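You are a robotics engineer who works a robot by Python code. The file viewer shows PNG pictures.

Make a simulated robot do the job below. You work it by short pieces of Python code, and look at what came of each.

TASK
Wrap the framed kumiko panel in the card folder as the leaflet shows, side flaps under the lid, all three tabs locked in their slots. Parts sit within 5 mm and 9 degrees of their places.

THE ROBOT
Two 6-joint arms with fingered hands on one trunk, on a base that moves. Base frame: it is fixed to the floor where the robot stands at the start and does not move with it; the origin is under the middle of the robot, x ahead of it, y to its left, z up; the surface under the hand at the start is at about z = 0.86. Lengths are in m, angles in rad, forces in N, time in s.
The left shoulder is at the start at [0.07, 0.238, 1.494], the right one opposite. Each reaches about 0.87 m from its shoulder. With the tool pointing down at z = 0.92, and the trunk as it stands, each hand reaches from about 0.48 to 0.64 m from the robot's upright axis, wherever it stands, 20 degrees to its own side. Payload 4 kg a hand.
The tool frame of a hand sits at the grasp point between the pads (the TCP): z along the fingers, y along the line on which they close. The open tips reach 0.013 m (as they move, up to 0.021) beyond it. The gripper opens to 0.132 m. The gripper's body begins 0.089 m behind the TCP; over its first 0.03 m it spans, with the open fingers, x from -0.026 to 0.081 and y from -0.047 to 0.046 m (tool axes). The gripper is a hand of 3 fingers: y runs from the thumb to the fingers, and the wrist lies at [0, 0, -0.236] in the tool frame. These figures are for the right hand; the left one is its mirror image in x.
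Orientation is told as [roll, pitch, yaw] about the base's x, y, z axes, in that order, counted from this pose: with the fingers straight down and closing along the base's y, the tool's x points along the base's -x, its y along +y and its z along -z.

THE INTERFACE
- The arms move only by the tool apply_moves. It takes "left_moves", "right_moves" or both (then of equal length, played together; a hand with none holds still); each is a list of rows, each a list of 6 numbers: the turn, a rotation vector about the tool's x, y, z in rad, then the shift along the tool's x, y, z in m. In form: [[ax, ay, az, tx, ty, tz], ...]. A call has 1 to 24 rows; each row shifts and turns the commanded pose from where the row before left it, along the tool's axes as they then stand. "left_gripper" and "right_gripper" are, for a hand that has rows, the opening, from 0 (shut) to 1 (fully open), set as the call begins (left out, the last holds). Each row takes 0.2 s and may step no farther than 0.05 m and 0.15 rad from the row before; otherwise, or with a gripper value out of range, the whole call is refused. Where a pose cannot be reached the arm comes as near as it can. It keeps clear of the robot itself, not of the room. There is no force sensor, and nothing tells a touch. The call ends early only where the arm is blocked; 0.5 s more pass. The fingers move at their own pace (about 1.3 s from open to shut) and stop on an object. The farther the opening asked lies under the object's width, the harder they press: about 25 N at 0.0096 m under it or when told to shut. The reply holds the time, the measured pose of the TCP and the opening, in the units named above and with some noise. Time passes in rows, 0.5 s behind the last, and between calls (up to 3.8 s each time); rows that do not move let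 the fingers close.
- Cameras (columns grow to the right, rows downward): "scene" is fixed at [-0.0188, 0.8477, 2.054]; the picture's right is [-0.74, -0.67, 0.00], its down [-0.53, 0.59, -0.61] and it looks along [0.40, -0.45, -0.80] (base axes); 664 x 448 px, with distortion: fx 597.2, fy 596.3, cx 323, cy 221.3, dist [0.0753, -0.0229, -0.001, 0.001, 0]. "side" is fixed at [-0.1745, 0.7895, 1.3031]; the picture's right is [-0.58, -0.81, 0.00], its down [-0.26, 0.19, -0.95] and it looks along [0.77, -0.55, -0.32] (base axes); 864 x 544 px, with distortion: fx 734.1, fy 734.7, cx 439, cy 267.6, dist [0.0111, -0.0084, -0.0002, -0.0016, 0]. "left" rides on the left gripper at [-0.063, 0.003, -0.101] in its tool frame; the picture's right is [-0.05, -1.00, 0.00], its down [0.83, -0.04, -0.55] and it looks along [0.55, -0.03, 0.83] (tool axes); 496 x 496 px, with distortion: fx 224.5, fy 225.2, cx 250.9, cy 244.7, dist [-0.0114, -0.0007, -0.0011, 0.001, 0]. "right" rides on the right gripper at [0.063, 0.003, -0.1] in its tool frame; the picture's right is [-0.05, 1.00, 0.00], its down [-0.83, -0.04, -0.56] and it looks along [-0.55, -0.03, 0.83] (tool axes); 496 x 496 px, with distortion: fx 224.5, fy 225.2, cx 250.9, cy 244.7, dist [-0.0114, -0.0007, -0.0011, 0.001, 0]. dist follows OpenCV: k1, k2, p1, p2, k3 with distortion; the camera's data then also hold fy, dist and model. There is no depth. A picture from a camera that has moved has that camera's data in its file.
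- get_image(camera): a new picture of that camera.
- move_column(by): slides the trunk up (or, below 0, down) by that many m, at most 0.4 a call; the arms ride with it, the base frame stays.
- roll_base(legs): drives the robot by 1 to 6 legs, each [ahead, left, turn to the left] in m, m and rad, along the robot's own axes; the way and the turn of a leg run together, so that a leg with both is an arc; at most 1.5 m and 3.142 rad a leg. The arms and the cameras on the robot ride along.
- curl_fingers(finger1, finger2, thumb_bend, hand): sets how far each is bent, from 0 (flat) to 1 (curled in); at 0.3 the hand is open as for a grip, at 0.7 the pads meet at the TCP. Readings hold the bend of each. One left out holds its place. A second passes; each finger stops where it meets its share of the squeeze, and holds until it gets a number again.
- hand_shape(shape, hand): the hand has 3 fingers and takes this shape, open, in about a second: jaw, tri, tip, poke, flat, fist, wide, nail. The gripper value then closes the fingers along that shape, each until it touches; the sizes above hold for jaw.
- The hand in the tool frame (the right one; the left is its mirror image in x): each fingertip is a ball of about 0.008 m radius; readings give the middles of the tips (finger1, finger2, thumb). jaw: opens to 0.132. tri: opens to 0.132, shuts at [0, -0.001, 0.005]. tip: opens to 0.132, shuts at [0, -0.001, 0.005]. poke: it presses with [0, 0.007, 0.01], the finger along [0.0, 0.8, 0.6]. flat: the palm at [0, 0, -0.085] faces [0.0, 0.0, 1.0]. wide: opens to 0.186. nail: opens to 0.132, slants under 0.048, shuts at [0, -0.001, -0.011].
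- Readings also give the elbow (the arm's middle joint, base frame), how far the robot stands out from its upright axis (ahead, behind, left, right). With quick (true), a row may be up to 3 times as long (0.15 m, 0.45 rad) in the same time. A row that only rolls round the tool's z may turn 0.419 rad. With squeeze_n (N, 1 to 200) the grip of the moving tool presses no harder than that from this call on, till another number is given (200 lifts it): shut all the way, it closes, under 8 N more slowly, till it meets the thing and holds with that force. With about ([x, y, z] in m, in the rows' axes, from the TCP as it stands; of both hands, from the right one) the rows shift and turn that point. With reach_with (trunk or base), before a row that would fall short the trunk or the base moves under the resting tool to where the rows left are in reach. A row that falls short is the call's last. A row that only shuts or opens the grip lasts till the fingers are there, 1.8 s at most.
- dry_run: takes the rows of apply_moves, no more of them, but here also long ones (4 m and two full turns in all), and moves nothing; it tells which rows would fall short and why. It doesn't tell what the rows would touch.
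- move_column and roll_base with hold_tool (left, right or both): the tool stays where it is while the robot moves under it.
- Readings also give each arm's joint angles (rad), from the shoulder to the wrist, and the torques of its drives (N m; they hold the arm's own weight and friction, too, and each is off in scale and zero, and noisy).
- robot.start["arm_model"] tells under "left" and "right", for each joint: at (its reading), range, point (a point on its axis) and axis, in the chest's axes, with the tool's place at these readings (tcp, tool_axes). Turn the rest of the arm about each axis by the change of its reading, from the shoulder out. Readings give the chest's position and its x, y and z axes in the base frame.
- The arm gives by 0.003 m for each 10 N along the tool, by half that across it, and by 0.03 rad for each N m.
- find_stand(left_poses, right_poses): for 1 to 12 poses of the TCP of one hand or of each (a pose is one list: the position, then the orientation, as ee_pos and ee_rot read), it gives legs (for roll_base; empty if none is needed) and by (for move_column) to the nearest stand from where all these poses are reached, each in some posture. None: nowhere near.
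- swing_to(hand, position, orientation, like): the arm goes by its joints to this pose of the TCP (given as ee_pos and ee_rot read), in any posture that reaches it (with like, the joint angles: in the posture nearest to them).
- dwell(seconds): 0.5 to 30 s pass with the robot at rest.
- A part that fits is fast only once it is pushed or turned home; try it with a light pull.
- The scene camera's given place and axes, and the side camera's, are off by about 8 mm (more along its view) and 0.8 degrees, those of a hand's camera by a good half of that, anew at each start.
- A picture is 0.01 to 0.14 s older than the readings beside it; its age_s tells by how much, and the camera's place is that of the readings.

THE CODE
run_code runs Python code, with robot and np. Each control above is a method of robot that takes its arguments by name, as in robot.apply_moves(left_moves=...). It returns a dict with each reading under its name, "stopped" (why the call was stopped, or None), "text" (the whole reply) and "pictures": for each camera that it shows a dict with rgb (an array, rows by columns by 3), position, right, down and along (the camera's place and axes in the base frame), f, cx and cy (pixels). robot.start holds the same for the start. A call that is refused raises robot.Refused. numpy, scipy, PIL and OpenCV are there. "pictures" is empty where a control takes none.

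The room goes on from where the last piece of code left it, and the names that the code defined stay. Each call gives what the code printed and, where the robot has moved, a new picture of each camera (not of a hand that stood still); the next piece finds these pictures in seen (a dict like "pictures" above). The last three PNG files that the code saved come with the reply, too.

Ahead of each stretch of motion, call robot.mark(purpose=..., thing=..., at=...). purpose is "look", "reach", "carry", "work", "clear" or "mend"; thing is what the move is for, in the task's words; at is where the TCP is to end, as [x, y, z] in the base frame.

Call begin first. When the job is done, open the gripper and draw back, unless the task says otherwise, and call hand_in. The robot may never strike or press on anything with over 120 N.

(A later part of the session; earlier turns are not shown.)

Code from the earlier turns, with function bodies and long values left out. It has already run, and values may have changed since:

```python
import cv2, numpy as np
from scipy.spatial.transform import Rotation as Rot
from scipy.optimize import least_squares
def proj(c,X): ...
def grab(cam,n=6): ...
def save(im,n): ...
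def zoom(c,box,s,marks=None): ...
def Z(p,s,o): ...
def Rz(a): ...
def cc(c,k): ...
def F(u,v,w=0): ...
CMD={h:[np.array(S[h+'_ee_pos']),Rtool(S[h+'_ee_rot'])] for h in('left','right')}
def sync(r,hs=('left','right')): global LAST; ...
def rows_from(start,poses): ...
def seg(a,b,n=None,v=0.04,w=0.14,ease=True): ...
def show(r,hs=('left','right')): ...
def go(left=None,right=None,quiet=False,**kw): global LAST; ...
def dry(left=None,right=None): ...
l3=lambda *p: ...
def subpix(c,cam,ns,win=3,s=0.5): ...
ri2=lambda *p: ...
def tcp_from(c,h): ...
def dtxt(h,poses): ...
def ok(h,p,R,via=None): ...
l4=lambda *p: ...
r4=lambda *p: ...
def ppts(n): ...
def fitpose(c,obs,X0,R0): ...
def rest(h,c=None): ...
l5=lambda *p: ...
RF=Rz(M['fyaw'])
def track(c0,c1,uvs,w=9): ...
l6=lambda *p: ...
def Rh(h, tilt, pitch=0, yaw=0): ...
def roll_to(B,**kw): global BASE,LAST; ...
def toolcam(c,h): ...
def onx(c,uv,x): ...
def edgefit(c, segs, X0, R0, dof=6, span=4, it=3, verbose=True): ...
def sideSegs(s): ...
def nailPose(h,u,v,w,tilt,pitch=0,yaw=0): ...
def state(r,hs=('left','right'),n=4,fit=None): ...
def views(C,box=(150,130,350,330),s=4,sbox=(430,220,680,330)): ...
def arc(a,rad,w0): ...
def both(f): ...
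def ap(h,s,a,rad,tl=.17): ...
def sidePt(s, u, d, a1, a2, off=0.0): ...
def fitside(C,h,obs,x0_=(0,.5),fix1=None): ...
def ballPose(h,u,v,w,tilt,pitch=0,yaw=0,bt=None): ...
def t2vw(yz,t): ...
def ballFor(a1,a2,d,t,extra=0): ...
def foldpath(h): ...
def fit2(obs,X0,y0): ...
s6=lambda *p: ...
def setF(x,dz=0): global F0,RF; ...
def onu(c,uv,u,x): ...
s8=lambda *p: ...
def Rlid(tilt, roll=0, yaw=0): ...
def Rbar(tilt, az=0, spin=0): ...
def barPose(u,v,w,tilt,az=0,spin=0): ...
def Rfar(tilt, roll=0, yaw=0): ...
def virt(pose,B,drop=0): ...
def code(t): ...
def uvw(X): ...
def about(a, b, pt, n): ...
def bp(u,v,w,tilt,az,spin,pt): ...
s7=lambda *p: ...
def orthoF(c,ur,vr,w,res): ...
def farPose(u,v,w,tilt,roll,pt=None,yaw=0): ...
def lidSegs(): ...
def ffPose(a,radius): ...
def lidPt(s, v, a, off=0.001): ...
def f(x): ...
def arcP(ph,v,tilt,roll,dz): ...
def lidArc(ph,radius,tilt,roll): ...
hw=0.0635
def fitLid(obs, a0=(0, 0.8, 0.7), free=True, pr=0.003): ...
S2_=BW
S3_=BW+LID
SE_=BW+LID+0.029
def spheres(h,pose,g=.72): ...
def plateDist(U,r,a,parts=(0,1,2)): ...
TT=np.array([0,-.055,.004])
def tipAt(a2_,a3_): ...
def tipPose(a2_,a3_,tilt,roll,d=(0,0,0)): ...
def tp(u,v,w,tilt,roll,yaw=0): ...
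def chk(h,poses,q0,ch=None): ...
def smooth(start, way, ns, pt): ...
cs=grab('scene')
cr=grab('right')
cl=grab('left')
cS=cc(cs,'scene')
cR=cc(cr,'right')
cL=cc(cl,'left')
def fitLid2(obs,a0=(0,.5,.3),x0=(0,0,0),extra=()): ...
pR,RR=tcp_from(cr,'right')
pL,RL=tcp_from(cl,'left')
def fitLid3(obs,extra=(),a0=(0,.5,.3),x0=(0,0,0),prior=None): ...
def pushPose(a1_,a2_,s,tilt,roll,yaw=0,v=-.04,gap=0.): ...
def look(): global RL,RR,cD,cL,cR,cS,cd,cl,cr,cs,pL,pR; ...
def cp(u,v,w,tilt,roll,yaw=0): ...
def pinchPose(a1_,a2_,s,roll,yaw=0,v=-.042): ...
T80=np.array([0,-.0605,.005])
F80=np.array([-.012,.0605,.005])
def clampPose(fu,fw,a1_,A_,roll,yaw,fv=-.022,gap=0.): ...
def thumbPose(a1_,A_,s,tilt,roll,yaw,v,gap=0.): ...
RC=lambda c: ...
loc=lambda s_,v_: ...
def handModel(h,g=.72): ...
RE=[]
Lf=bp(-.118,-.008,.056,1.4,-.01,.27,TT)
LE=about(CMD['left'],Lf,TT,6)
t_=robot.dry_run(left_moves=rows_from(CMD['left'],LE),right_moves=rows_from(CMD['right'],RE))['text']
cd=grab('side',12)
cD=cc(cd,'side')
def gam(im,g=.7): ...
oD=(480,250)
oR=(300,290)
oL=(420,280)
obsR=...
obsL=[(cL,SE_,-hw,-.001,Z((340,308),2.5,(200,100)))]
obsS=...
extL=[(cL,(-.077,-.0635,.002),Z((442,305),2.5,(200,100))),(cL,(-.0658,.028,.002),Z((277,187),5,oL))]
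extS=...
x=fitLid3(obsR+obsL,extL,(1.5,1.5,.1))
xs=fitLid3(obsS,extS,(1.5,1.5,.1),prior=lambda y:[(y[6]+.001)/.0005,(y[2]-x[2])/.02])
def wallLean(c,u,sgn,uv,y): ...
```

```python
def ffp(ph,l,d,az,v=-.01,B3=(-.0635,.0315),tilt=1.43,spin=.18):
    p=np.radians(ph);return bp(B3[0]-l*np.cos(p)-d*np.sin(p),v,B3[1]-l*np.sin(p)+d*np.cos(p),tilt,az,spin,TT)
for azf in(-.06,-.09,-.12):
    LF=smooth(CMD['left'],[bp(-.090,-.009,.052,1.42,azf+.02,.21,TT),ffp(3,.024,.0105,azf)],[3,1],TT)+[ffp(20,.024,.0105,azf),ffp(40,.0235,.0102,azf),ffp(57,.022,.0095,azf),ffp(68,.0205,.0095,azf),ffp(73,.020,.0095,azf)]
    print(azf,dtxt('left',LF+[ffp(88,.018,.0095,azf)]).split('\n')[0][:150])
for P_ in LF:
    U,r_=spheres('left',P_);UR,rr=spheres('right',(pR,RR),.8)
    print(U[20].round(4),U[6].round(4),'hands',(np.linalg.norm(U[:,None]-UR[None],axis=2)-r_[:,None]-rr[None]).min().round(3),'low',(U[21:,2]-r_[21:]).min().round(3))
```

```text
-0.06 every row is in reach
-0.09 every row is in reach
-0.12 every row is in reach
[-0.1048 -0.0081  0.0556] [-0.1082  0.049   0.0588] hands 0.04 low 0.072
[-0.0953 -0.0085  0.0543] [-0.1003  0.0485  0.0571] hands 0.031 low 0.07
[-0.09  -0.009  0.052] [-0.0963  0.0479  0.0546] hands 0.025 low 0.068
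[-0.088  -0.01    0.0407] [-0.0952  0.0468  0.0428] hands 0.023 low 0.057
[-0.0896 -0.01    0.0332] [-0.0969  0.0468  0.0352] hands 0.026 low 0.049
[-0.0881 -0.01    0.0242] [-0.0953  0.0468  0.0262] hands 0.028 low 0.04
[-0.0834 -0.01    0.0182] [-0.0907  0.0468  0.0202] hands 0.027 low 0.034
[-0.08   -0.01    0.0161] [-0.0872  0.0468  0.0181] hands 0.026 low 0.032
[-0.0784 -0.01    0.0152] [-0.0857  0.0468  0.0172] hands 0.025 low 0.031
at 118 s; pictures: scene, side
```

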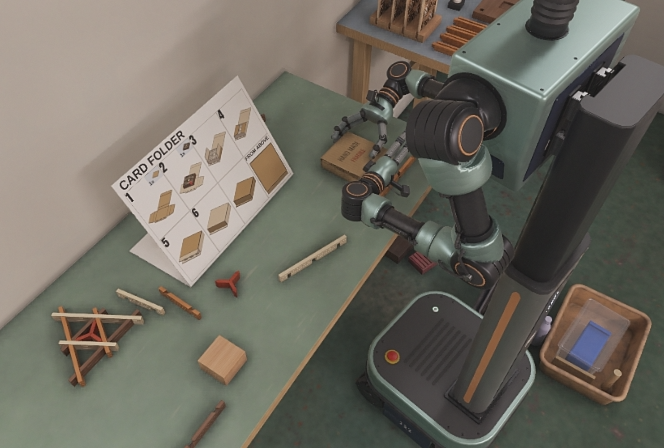

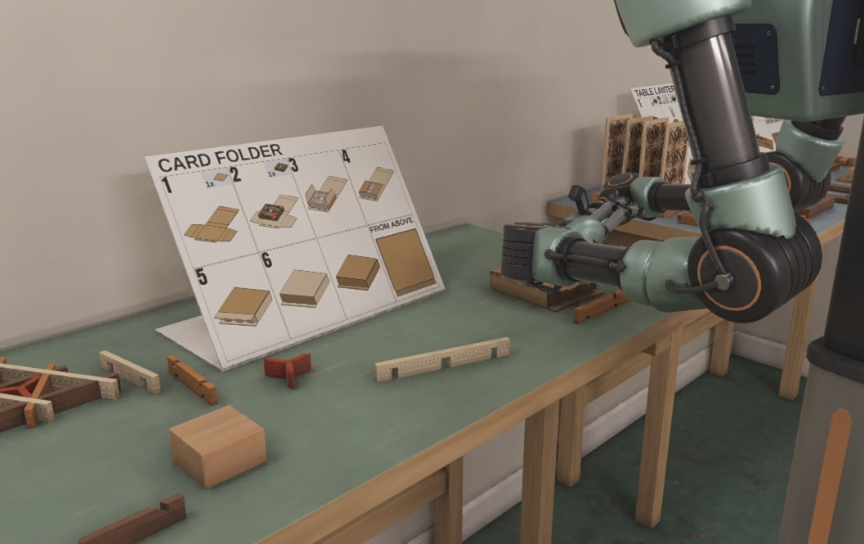

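```python
azf=-.1
LF=smooth(CMD['left'],[bp(-.089,-.006,.052,1.42,azf+.02,.21,TT),ffp(3,.023,.0105,azf,-.006)],[3,1],TT)+[ffp(p_,l_,d_,azf,-.006) for p_,l_,d_ in((18,.023,.0105),(34,.023,.0103),(48,.0225,.010),(60,.0215,.0095),(68,.0205,.0095),(73,.020,.0095))]
t_=dtxt('left',LF);print(t_)
if t_.startswith('every'):
    robot.mark(purpose='work',thing='front flap of the card folder',at=[float(x) for x in LF[-1][0]])
    r=go(left=LF);print(r['right_joint torques'],r['right_ee_pos']);look()
    save(zoom(cr,(0,100,440,400),2.2),'b.png');save(gam(zoom(cd,(480,250,620,325),7)),'a.png');save(gam(zoom(cl,(280,100,496,480),2.8)),'c.png')
```

```text
every row is in reach
left fingertips at the last pose, as now bent (base frame): [[0.579, -0.086, 0.983], [0.602, -0.081, 0.987], [0.607, -0.063, 0.876]]
t 120.3 stopped None
left pos [ 0.5961 -0.0701  0.931 ] err mm [-2.3 -1.3  0.1] roterr [ 0.003  0.002 -0.001] w 0.0946 q [-0.339, -0.099, 0.0, 1.696, 1.382, -1.311, -1.936] tq [4.18, -2.27, -1.07, 3.98, 0.02, 0.89, -0.24]
[8.78, -1.47, -0.74, 5.47, 1.22, -0.78, -0.2] [0.6995, -0.0658, 0.9035]
R tip [-0.043  -0.0125  0.0442] L tip [-0.0804 -0.0066  0.0154] L pip [-0.0863  0.0504  0.0177]
at 120 s; pictures: scene, left, side, b.png, a.png, c.png
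```

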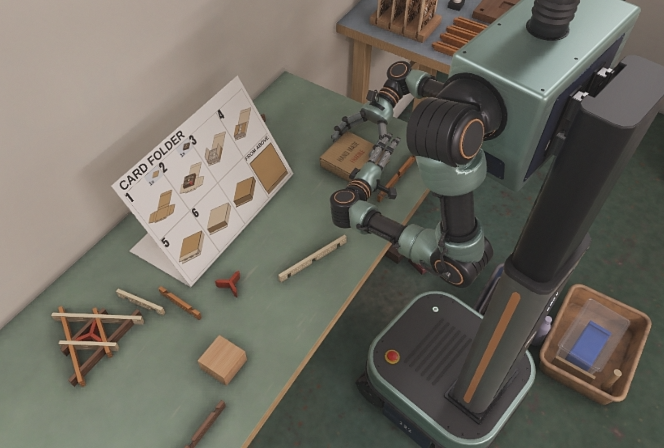

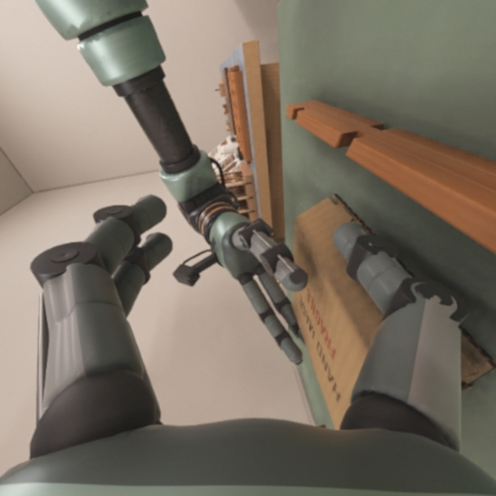

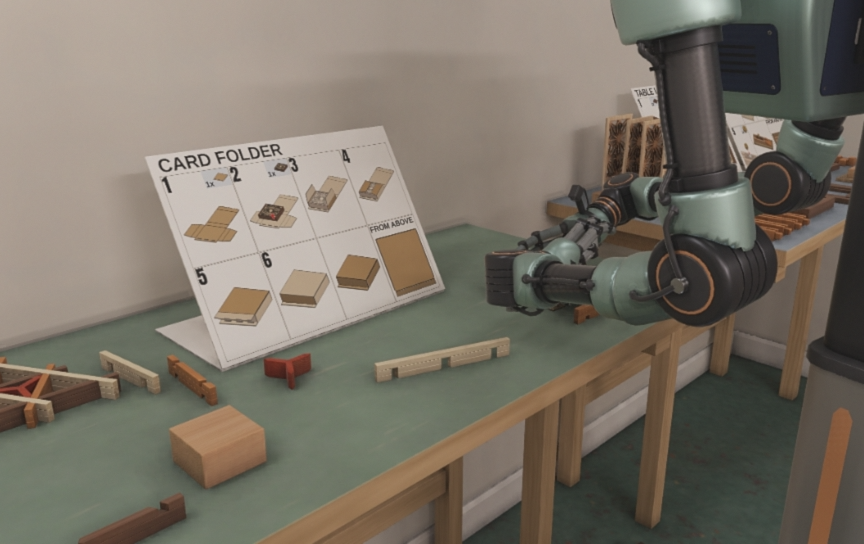

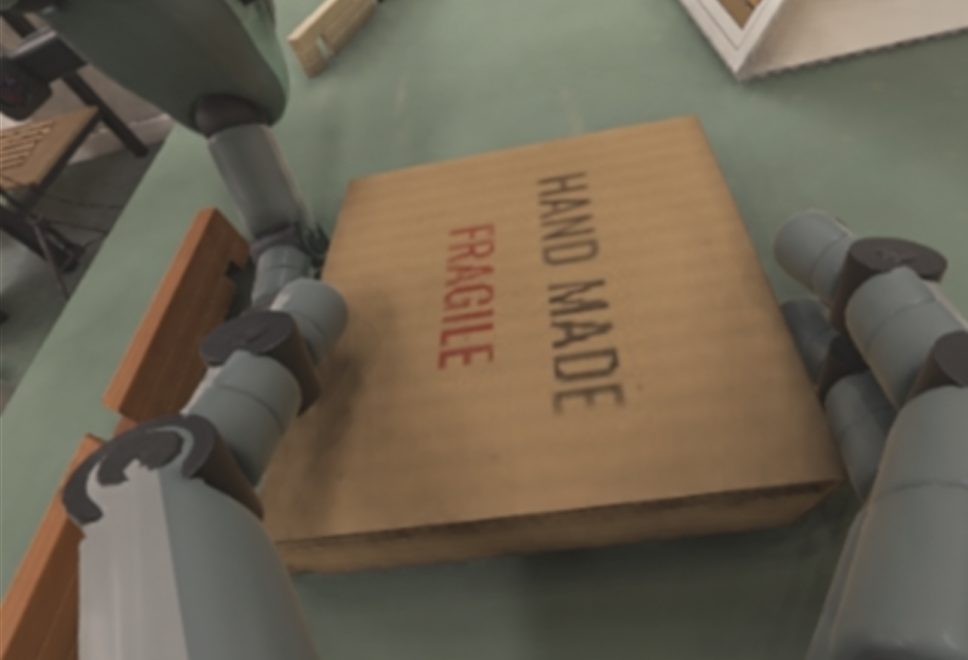

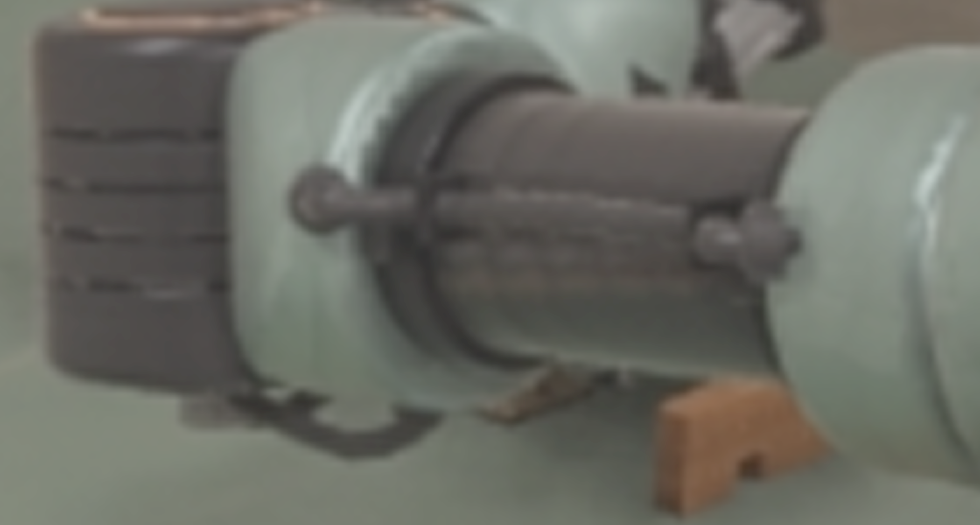

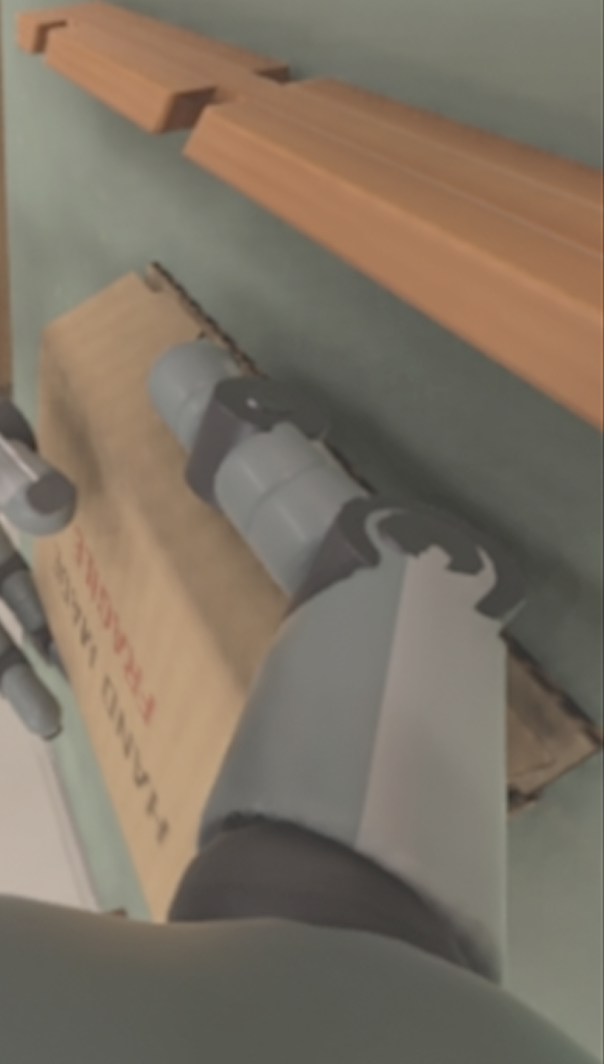

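```python
cl=grab('left',12);cL=cc(cl,'left')
save(gam(zoom(cl,(436,310,496,410),10),.6),'c.png');save(gam(zoom(cl,(285,180,385,260),10),.7),'b.png');save(zoom(cs,(305,110,415,210),8),'a.png')
print(r['left_fingertips'],r['right_fingertips'])
```

```text
[[-0.0119, 0.0549, 0.0047], [0.0113, 0.0552, 0.0047], [-0.0005, -0.0547, 0.0041]] [[0.0123, 0.06, 0.0049], [-0.0122, 0.0637, 0.0052], [-0.0006, -0.062, 0.0047]]
at 120 s; pictures: c.png, b.png, a.png
```

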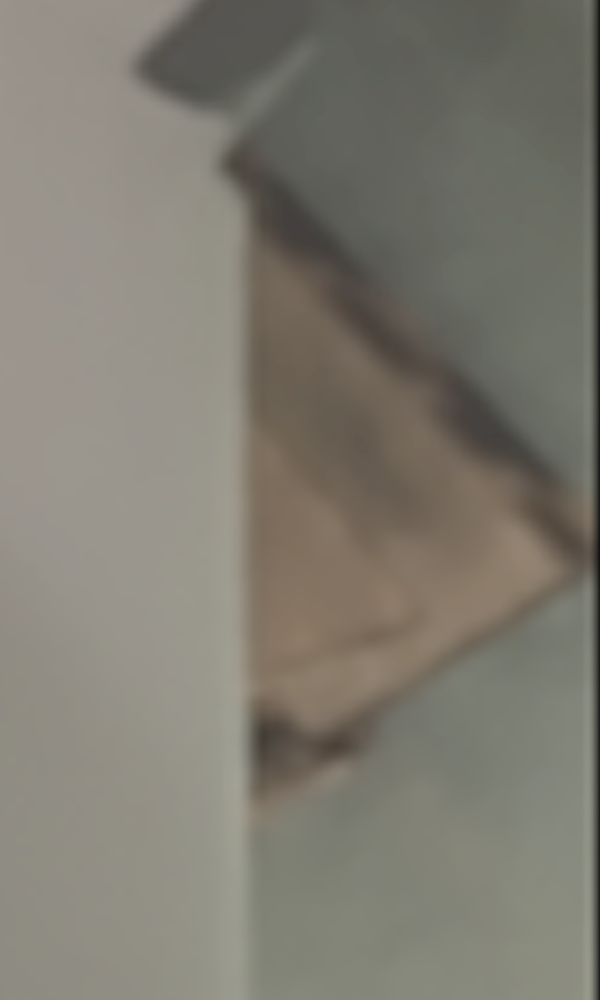

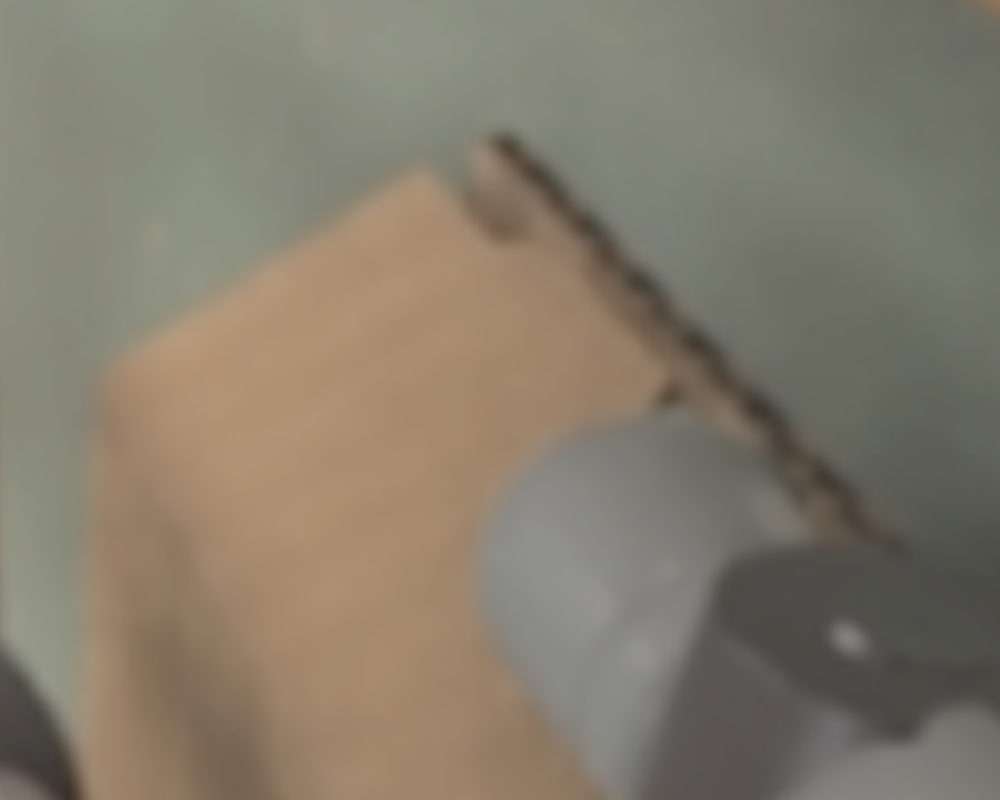

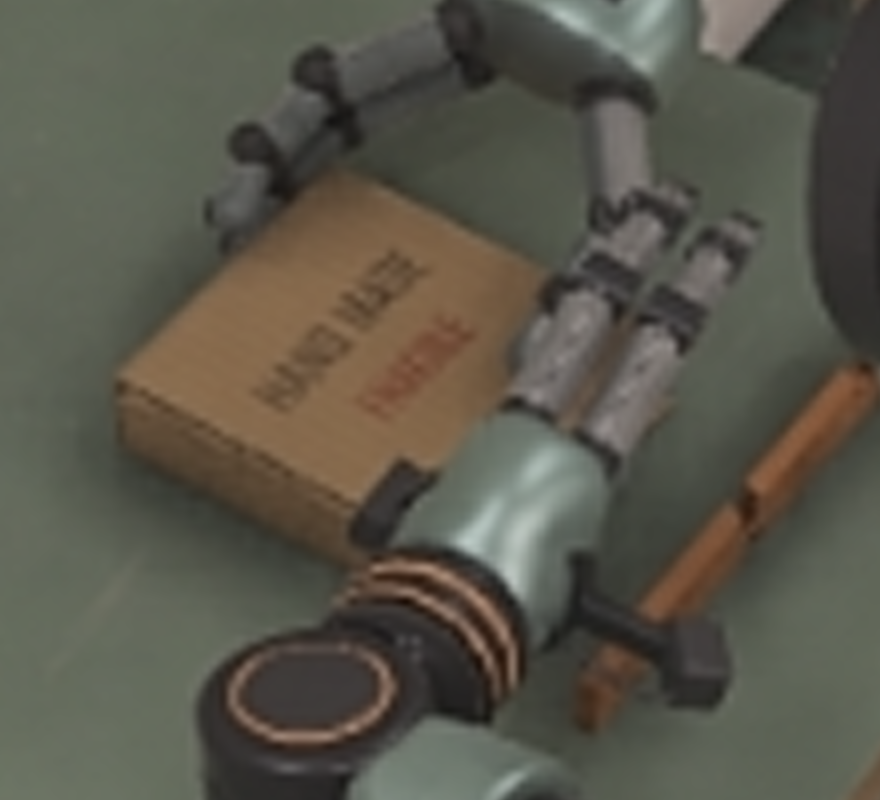

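```python
oa=(285,180);ob=(436,310)
obsL=[(cL,SE_,-hw,-.001,Z((425,165),10,oa)),(cL,S3_,-hw,-.001,Z((100,385),10,oa)),(cL,SE_,hw,-.001,Z((422,620),10,ob))]
extL=[(cL,(-.077,-.0635,.002),Z((480,145),10,oa)),(cL,(-.077,.0635,.002),Z((575,565),10,ob)),(cL,(-.0617,.0635,.002),Z((350,725),10,ob))]
obsR=[(cR,S2_,-hw,-.001,Z((842,479),2.2,(0,100))),(cR,S2_,hw,-.001,Z((697,116),2.2,(0,100))),(cR,S3_,hw,-.001,Z((351,180),2.2,(0,100))),(cR,0,-hw,-.001,Z((790,524),2.2,(0,100)))]
for ob_,ex_,pr in((obsL+obsR,extL,None),(obsL,extL,lambda y:[(y[0]-1.42)/.05]),(obsR,[],lambda y:[(y[6]+.0027)/.0005,(y[2]-1.1)/.01])):
    x=fitLid3(ob_,ex_,(1.4,1.7,1.1),prior=pr)
    print('   rel. base: B3',lidPt(S3_,0,x[:3],0).round(4),'tab',lidPt(SE_+.003,0,x[:3],0).round(4))
print(uvw(pL+RL@TT),uvw(pR+RR@T80),uvw(pR+RR@np.array(r['right_fingertips'][1])))
```

```text
ang [85.8 94.5 65.1] du,dv,dz mm [ 0.5  0.7 -2.6] yaw -2.2 res [ 1.5 -0.6 -0.4 -2.3  0.6  0.1  1.5  0.1  0.9 -1.6 -1.1 -3.   2.  -0.7  2.  -2.4  0.8  0.2 -0.7 -1.2]
   rel. base: B3 [-0.0616  0.      0.0324] tab [-0.075   0.      0.0033]
ang [83.  97.6 59.4] du,dv,dz mm [ 0.6  2.2 -1.6] yaw -1.2 res [-0.2  0.3 -0.4  0.8  0.3 -0.2  0.6 -0.7  0.4  0.3 -0.8 -0.3  0.6]
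   rel. base: B3 [-0.0601  0.      0.0315] tab [-0.076   0.      0.0037]
ang [84.8 96.7 63. ] du,dv,dz mm [-0.6  0.6 -2.9] yaw -2.1 res [ 0.1  0.5  0.  -1.  -0.1  0.1 -0.1 -0.3 -0.5  0. ]
   rel. base: B3 [-0.061   0.      0.0298] tab [-0.0748  0.      0.0009]
[-0.0804 -0.0066  0.0154] [-0.0484 -0.0112  0.0444] [ 0.0732 -0.0231  0.0192]
at 120 s; pictures: none, as the robot has not moved
```

```python
def rthumb(dw,du=0.):
    # turn the right hand about finger2 so that the thumb moves by dw
    p,R=CMD['right'];Q=Rot.from_rotvec(RF@np.array([0,1,0])*dw/.119).as_matrix();c=p+R@F80
    return (c+Q@(p-c)+RF@np.array([du,0,0]),Q@R)
Pr=rthumb(-.0015,-.0015);print(uvw(CMD['right'][0]+CMD['right'][1]@T80),uvw(Pr[0]+Pr[1]@T80))
Lq=bp(-.0722,-.006,.0162,1.43,azf,.18,TT)
robot.mark(purpose='work',thing='front flap of the card folder',at=[float(x) for x in Lq[0]])
r=go(left=seg(CMD['left'],Lq,n=4),right=seg(CMD['right'],Pr,n=3));print(r['left_fingertips'],r['right_fingertips']);look()
cl=grab('left',12);cL=cc(cl,'left')
save(gam(zoom(cl,(436,310,496,410),10),.6),'c.png');save(gam(zoom(cl,(285,180,385,260),10),.7),'b.png');save(zoom(cr,(0,100,440,400),2.2),'a.png')
```

```text
[-0.0463 -0.0106  0.0458] [-0.0481 -0.0106  0.0443]
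t 121.6 stopped None
left pos [ 0.6024 -0.0694  0.9332] err mm [-2.2 -1.4  1.3] roterr [ 0.002  0.008 -0.001] w 0.0955 q [-0.321, -0.094, 0.0, 1.688, 1.384, -1.314, -1.922] tq [5.95, -1.43, -1.19, 4.01, -0.02, 1.65, -0.38]
right pos [ 0.6979 -0.0639  0.9041] err mm [-0.4  1.   2.8] roterr [ 0.001 -0.01   0.004] w 0.1065 q [0.216, -0.003, 0.0, 1.187, 1.208, -1.597, -0.089] tq [7.44, -1.6, -0.62, 4.95, 1.09, -1.65, -0.09]
[[-0.0119, 0.0549, 0.0047], [0.0113, 0.0552, 0.0047], [0.0001, -0.0571, 0.0045]] [[0.0123, 0.06, 0.0049], [-0.0118, 0.0637, 0.0031], [-0.0001, -0.0605, 0.0037]]
R tip [-0.0426 -0.0137  0.0425] L tip [-0.073  -0.0066  0.0154] L pip [-0.079   0.0504  0.0178]
at 122 s; pictures: scene, left, side, c.png, b.png, a.png
```

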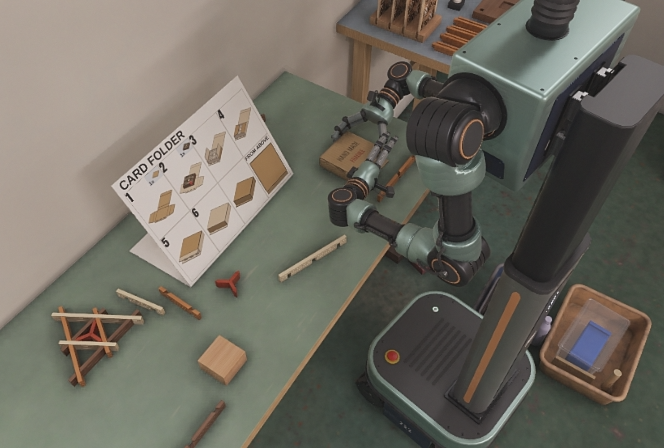

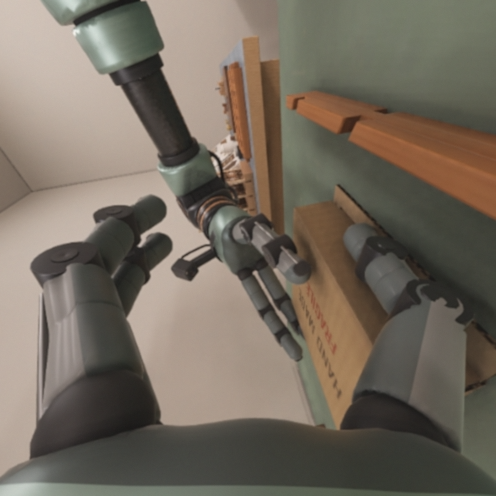

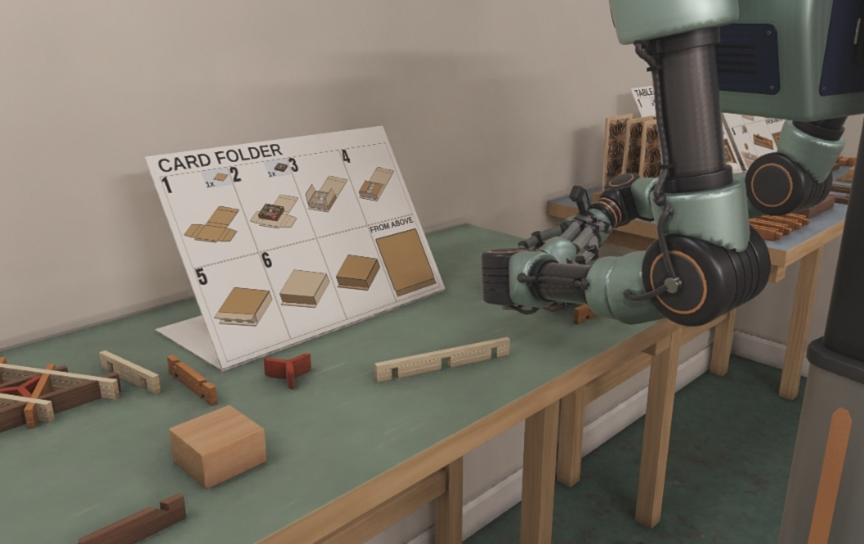

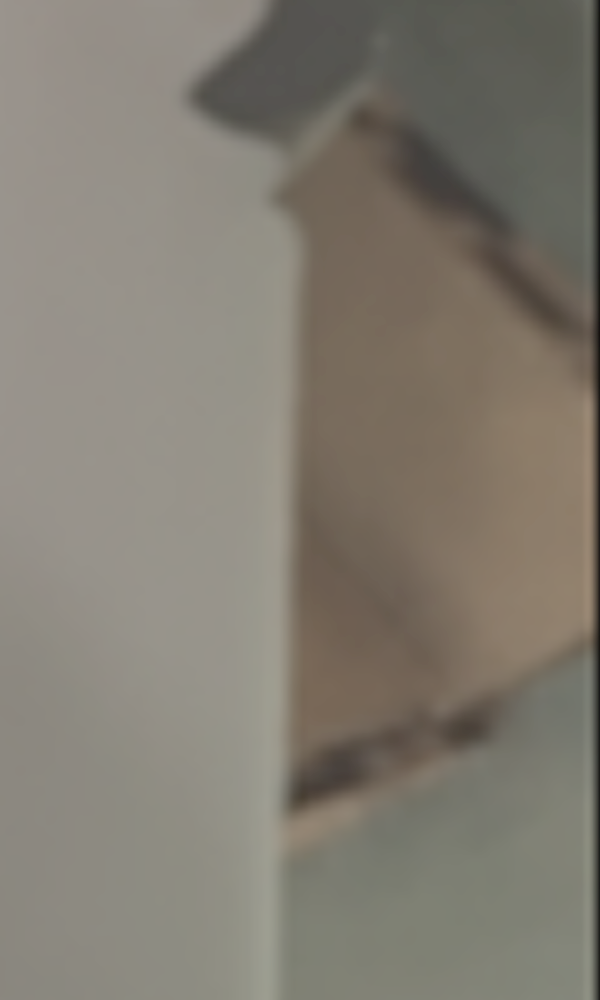

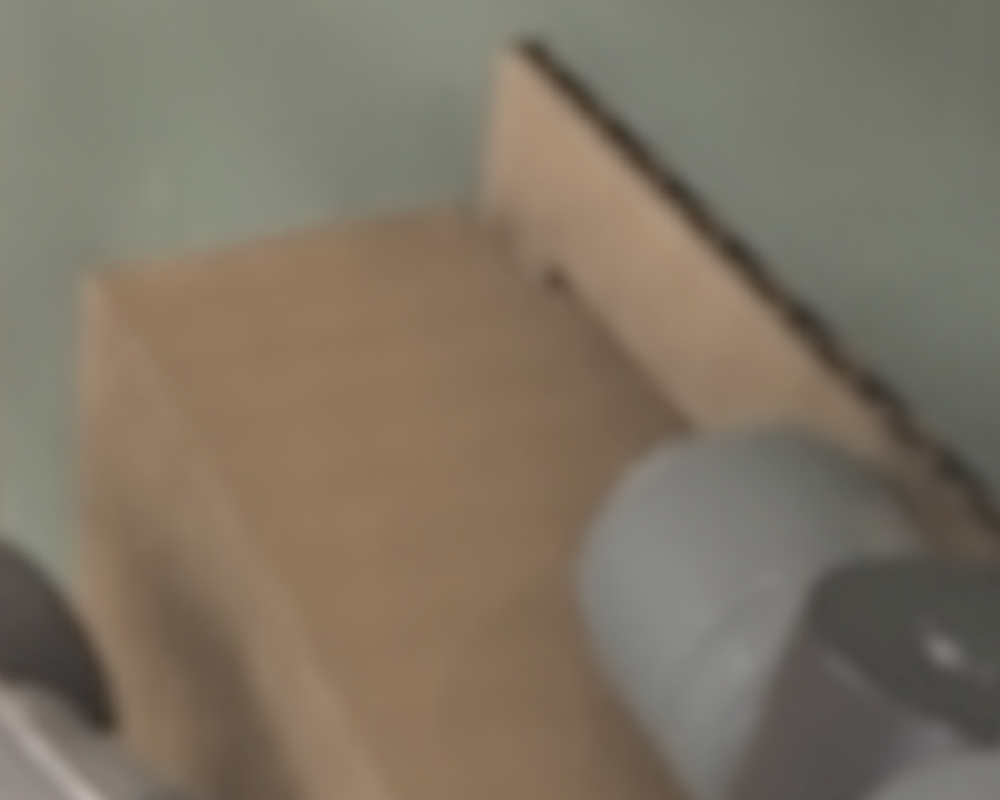

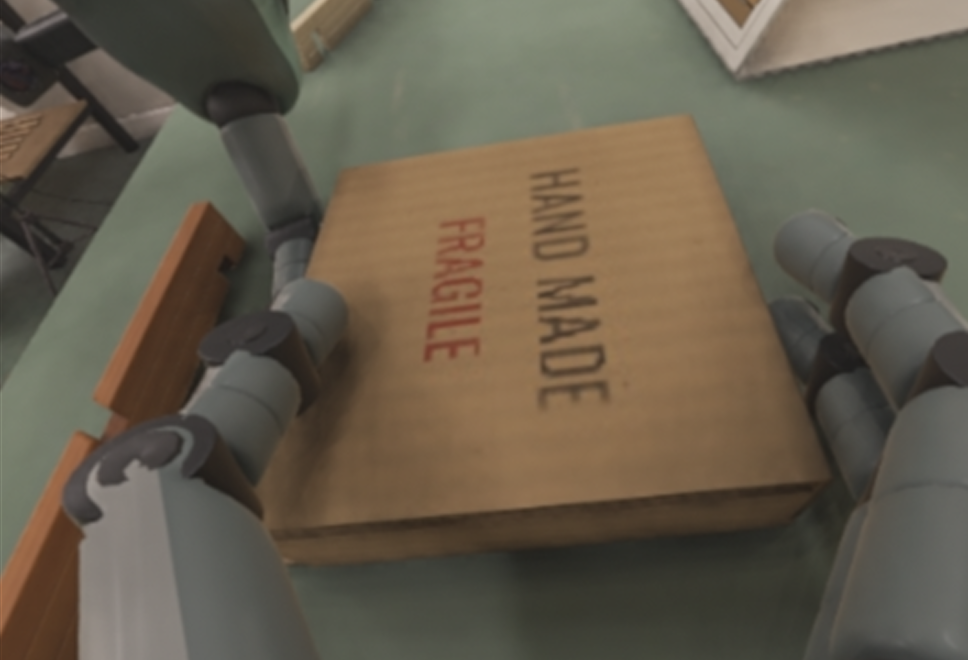

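```python
obsL=[(cL,SE_,-hw,-.001,Z((468,203),10,oa)),(cL,S3_,-hw,-.001,Z((92,272),10,oa)),(cL,SE_,hw,-.001,Z((455,685),10,ob))]
extL=[(cL,(-.077,-.0635,.002),Z((508,48),10,oa)),(cL,(-.0658,-.052,.002),Z((556,268),10,oa)),(cL,(-.0617,.0635,.002),Z((490,712),10,ob))]
obsR=[(cR,S2_,-hw,-.001,Z((830,478),2.2,(0,100))),(cR,S2_,hw,-.001,Z((691,114),2.2,(0,100))),(cR,S3_,hw,-.001,Z((343,170),2.2,(0,100))),(cR,0,-hw,-.001,Z((788,524),2.2,(0,100)))]
for ob_,ex_,pr in((obsL+obsR,extL,None),(obsL,extL,lambda y:[(y[0]-1.55)/.05]),(obsR,[],lambda y:[(y[6]+.0027)/.0005,(y[2]-1.55)/.01])):
    x=fitLid3(ob_,ex_,(1.5,1.6,1.5),prior=pr)
    print('   rel. base: B3',lidPt(S3_,0,x[:3],0).round(4),'tab',lidPt(SE_+.003,0,x[:3],0).round(4))
print(uvw(pL+RL@TT),uvw(pR+RR@T80))
```

```text
ang [90.1 89.9 91.8] du,dv,dz mm [ 1.6  1.2 -3.5] yaw -3.1 res [ 1.1 -0.6  1.1 -0.5 -0.4  0.3 -1.3 -0.7  1.7 -0.7  0.7 -2.3  0.4 -2.4  2.5 -0.7  2.3 -1.4 -2.4 -1.7]
   rel. base: B3 [-0.064   0.      0.0332] tab [-0.063   0.      0.0012]
ang [90.3 89.6 92.2] du,dv,dz mm [ 0.6  3.1 -1.9] yaw -1.9 res [-0.6  0.5 -0.6  0.3  0.9  0.9  0.6  0.1  0.5 -0.7 -0.9 -1.   0.5]
   rel. base: B3 [-0.0642  0.      0.0332] tab [-0.063   0.      0.0012]
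ang [88.9 91.8 88.8] du,dv,dz mm [ 0.4 -0.2 -2.8] yaw -2.6 res [-0.1  0.8  0.6 -0.6 -0.5  0.3 -0.1 -0.9 -0.3  0. ]
   rel. base: B3 [-0.0634  0.      0.0316] tab [-0.0636  0.     -0.0004]
[-0.073  -0.0066  0.0154] [-0.048  -0.0124  0.0427]
at 122 s; pictures: none, as the robot has not moved
```

```python
Pr=rthumb(-.0055,.0005)
Lq2=(CMD['left'][0]+RF@np.array([-.001,0,-.001]),CMD['left'][1])
robot.mark(purpose='work',thing='tabs of the card folder',at=[float(x) for x in Pr[0]])
r=go(left=seg(CMD['left'],Lq2,n=3),right=seg(CMD['right'],Pr,n=3));print(r['left_fingertips'],r['right_fingertips']);look()
cl=grab('left',12);cL=cc(cl,'left')
save(gam(zoom(cl,(436,310,496,410),10),.6),'c.png');save(gam(zoom(cl,(285,180,385,260),10),.7),'b.png');save(zoom(cr,(0,100,440,400),2.2),'a.png')
```

```text
t 123.3 stopped None
left pos [ 0.6006 -0.0684  0.9301] err mm [-3.  -0.3 -0.8] roterr [ 0.006  0.008 -0.002] w 0.0958 q [-0.323, -0.094, 0.0, 1.684, 1.382, -1.309, -1.929] tq [6.73, -3.47, -1.0, 5.18, 0.91, 0.47, -0.34]
right pos [ 0.6975 -0.0641  0.9004] err mm [-0.5  0.8  1.9] roterr [ 0.002 -0.003  0.   ] w 0.105 q [0.202, -0.003, 0.0, 1.196, 1.215, -1.583, -0.131] tq [7.99, -1.28, -0.75, 4.11, 0.73, -0.99, -0.27]
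[[-0.0119, 0.0549, 0.0047], [0.0113, 0.0552, 0.0047], [0.0003, -0.0587, 0.0039]] [[0.0123, 0.06, 0.0049], [-0.012, 0.0577, 0.0062], [0.0001, -0.0616, 0.0039]]
R tip [-0.0436 -0.0115  0.039 ] L tip [-0.0745 -0.0057  0.0135] L pip [-0.0805  0.0512  0.0161]
at 123 s; pictures: scene, right, side, c.png, b.png, a.png
```

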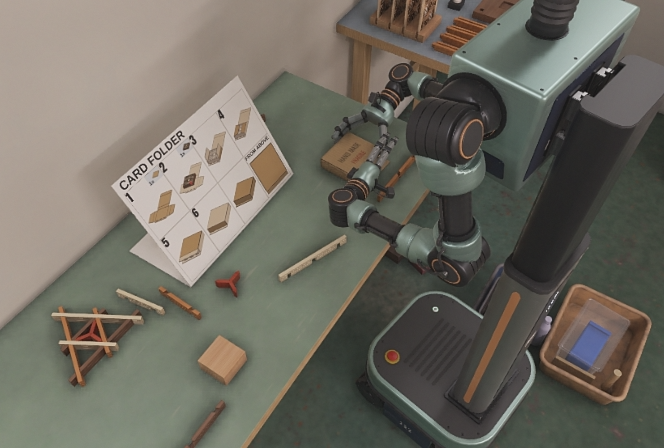

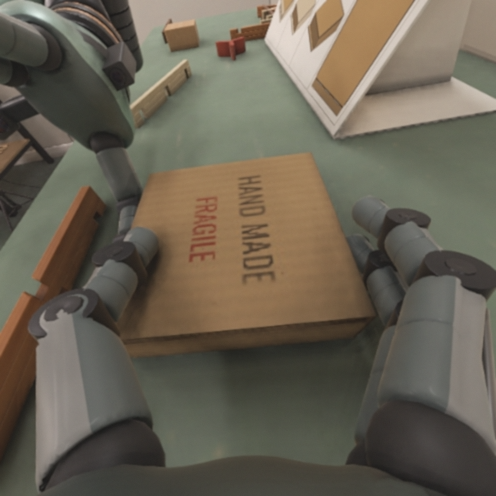

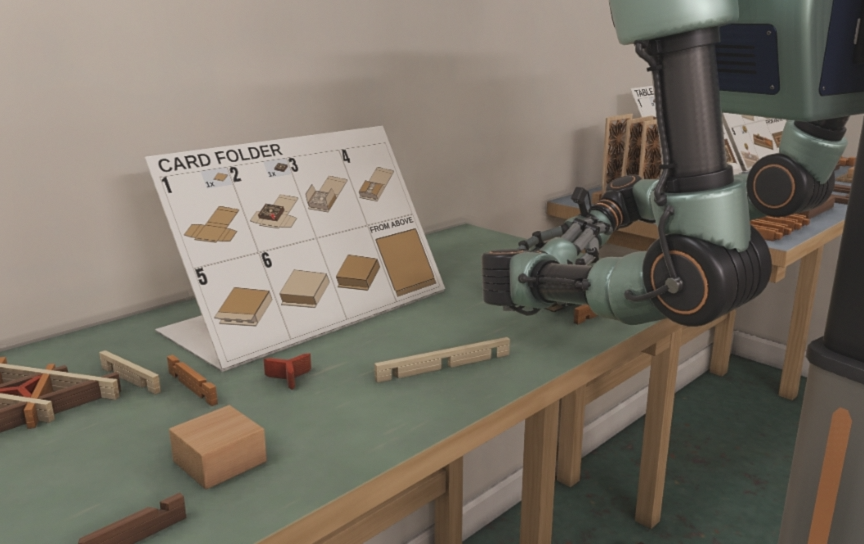

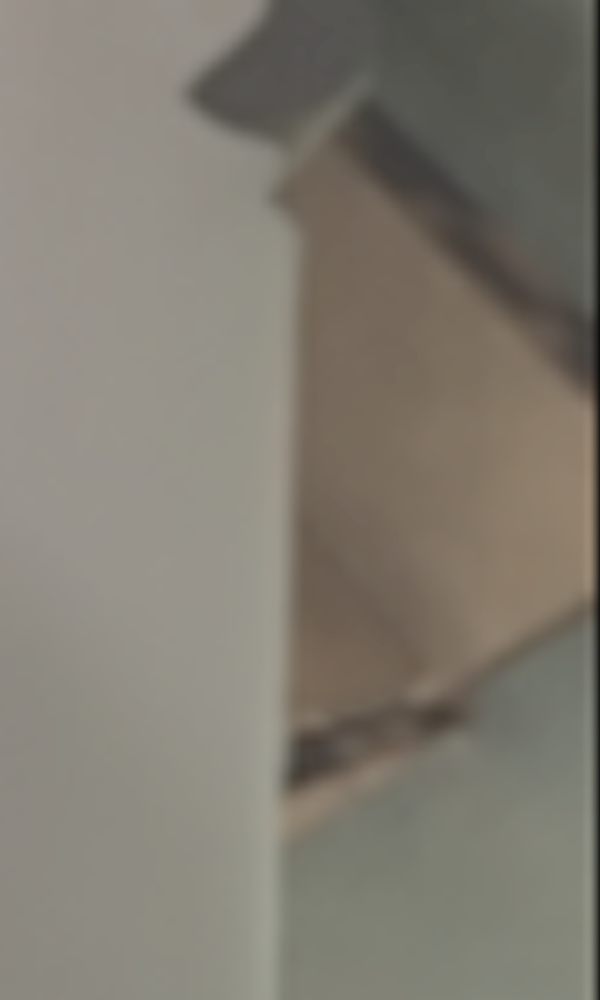

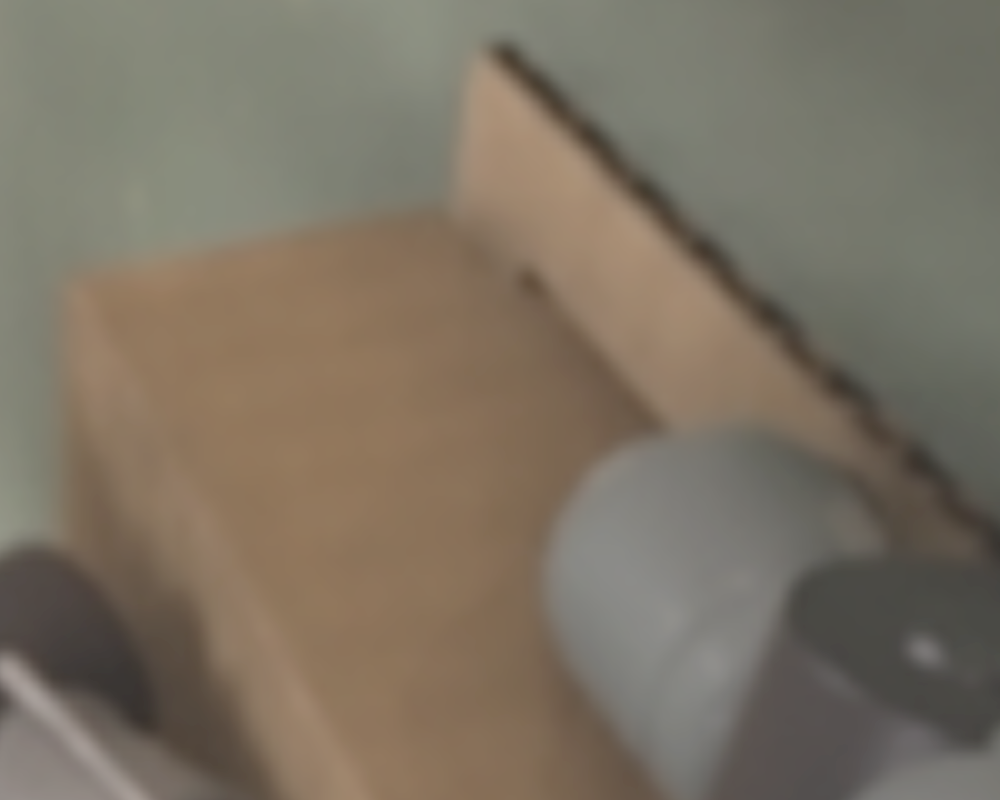

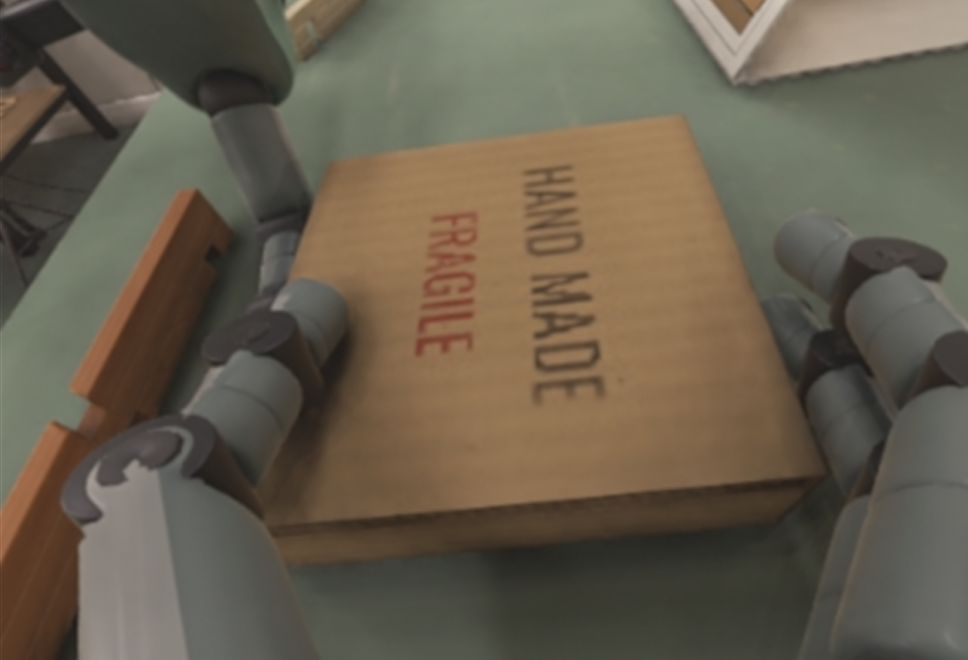

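```python
Lq3=bp(-.094,-.003,.034,1.42,-.07,.2,TT)
Pr=rthumb(.006,.008);Pr=(Pr[0]+[0,0,.008],Pr[1])
LG=smooth(CMD['left'],[bp(-.081,-.006,.018,1.43,azf,.18,TT),Lq3],[2,3],TT)
RG=[tuple(CMD['right'])]*2+seg(CMD['right'],Pr,n=3)
dry(left=LG,right=RG)
robot.mark(purpose='clear',thing='card folder',at=[float(x) for x in Pr[0]])
r=go(left=LG,right=RG);look()
cl=grab('left',12);cL=cc(cl,'left')
save(gam(zoom(cl,(270,150,496,450),3.4),.7),'c.png');save(zoom(cs,(305,110,415,210),8),'b.png');save(zoom(cr,(0,100,440,400),2.2),'a.png')
```

```text
every row is in reach
left fingertips at the last pose, as now bent (base frame): [[0.561, -0.086, 1.001], [0.584, -0.081, 1.005], [0.591, -0.061, 0.893]]
right fingertips at the last pose, as now bent (base frame): [[0.765, -0.051, 0.914], [0.761, -0.059, 0.891], [0.643, -0.064, 0.915]]
t 124.8 stopped None
left pos [ 0.5805 -0.0695  0.9505] err mm [-1.  -1.2  1. ] roterr [-0.001  0.004 -0.002] w 0.095 q [-0.387, -0.101, 0.0, 1.798, 1.36, -1.351, -1.904] tq [3.77, -2.56, -1.09, 4.16, 0.64, -0.4, -0.16]
right pos [ 0.706  -0.0633  0.9094] err mm [-0.9  0.5 -0.1] roterr [-0.001 -0.006  0.003] w 0.1044 q [0.237, -0.005, 0.0, 1.187, 1.208, -1.607, -0.063] tq [9.63, -1.43, -0.69, 5.83, 1.41, -0.26, -0.25]
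R tip [-0.0344 -0.0121  0.0522] L tip [-0.094  -0.0035  0.0339] L pip [-0.0984  0.0536  0.0365]
at 125 s; pictures: scene, right, left, side, c.png, b.png, a.png
```

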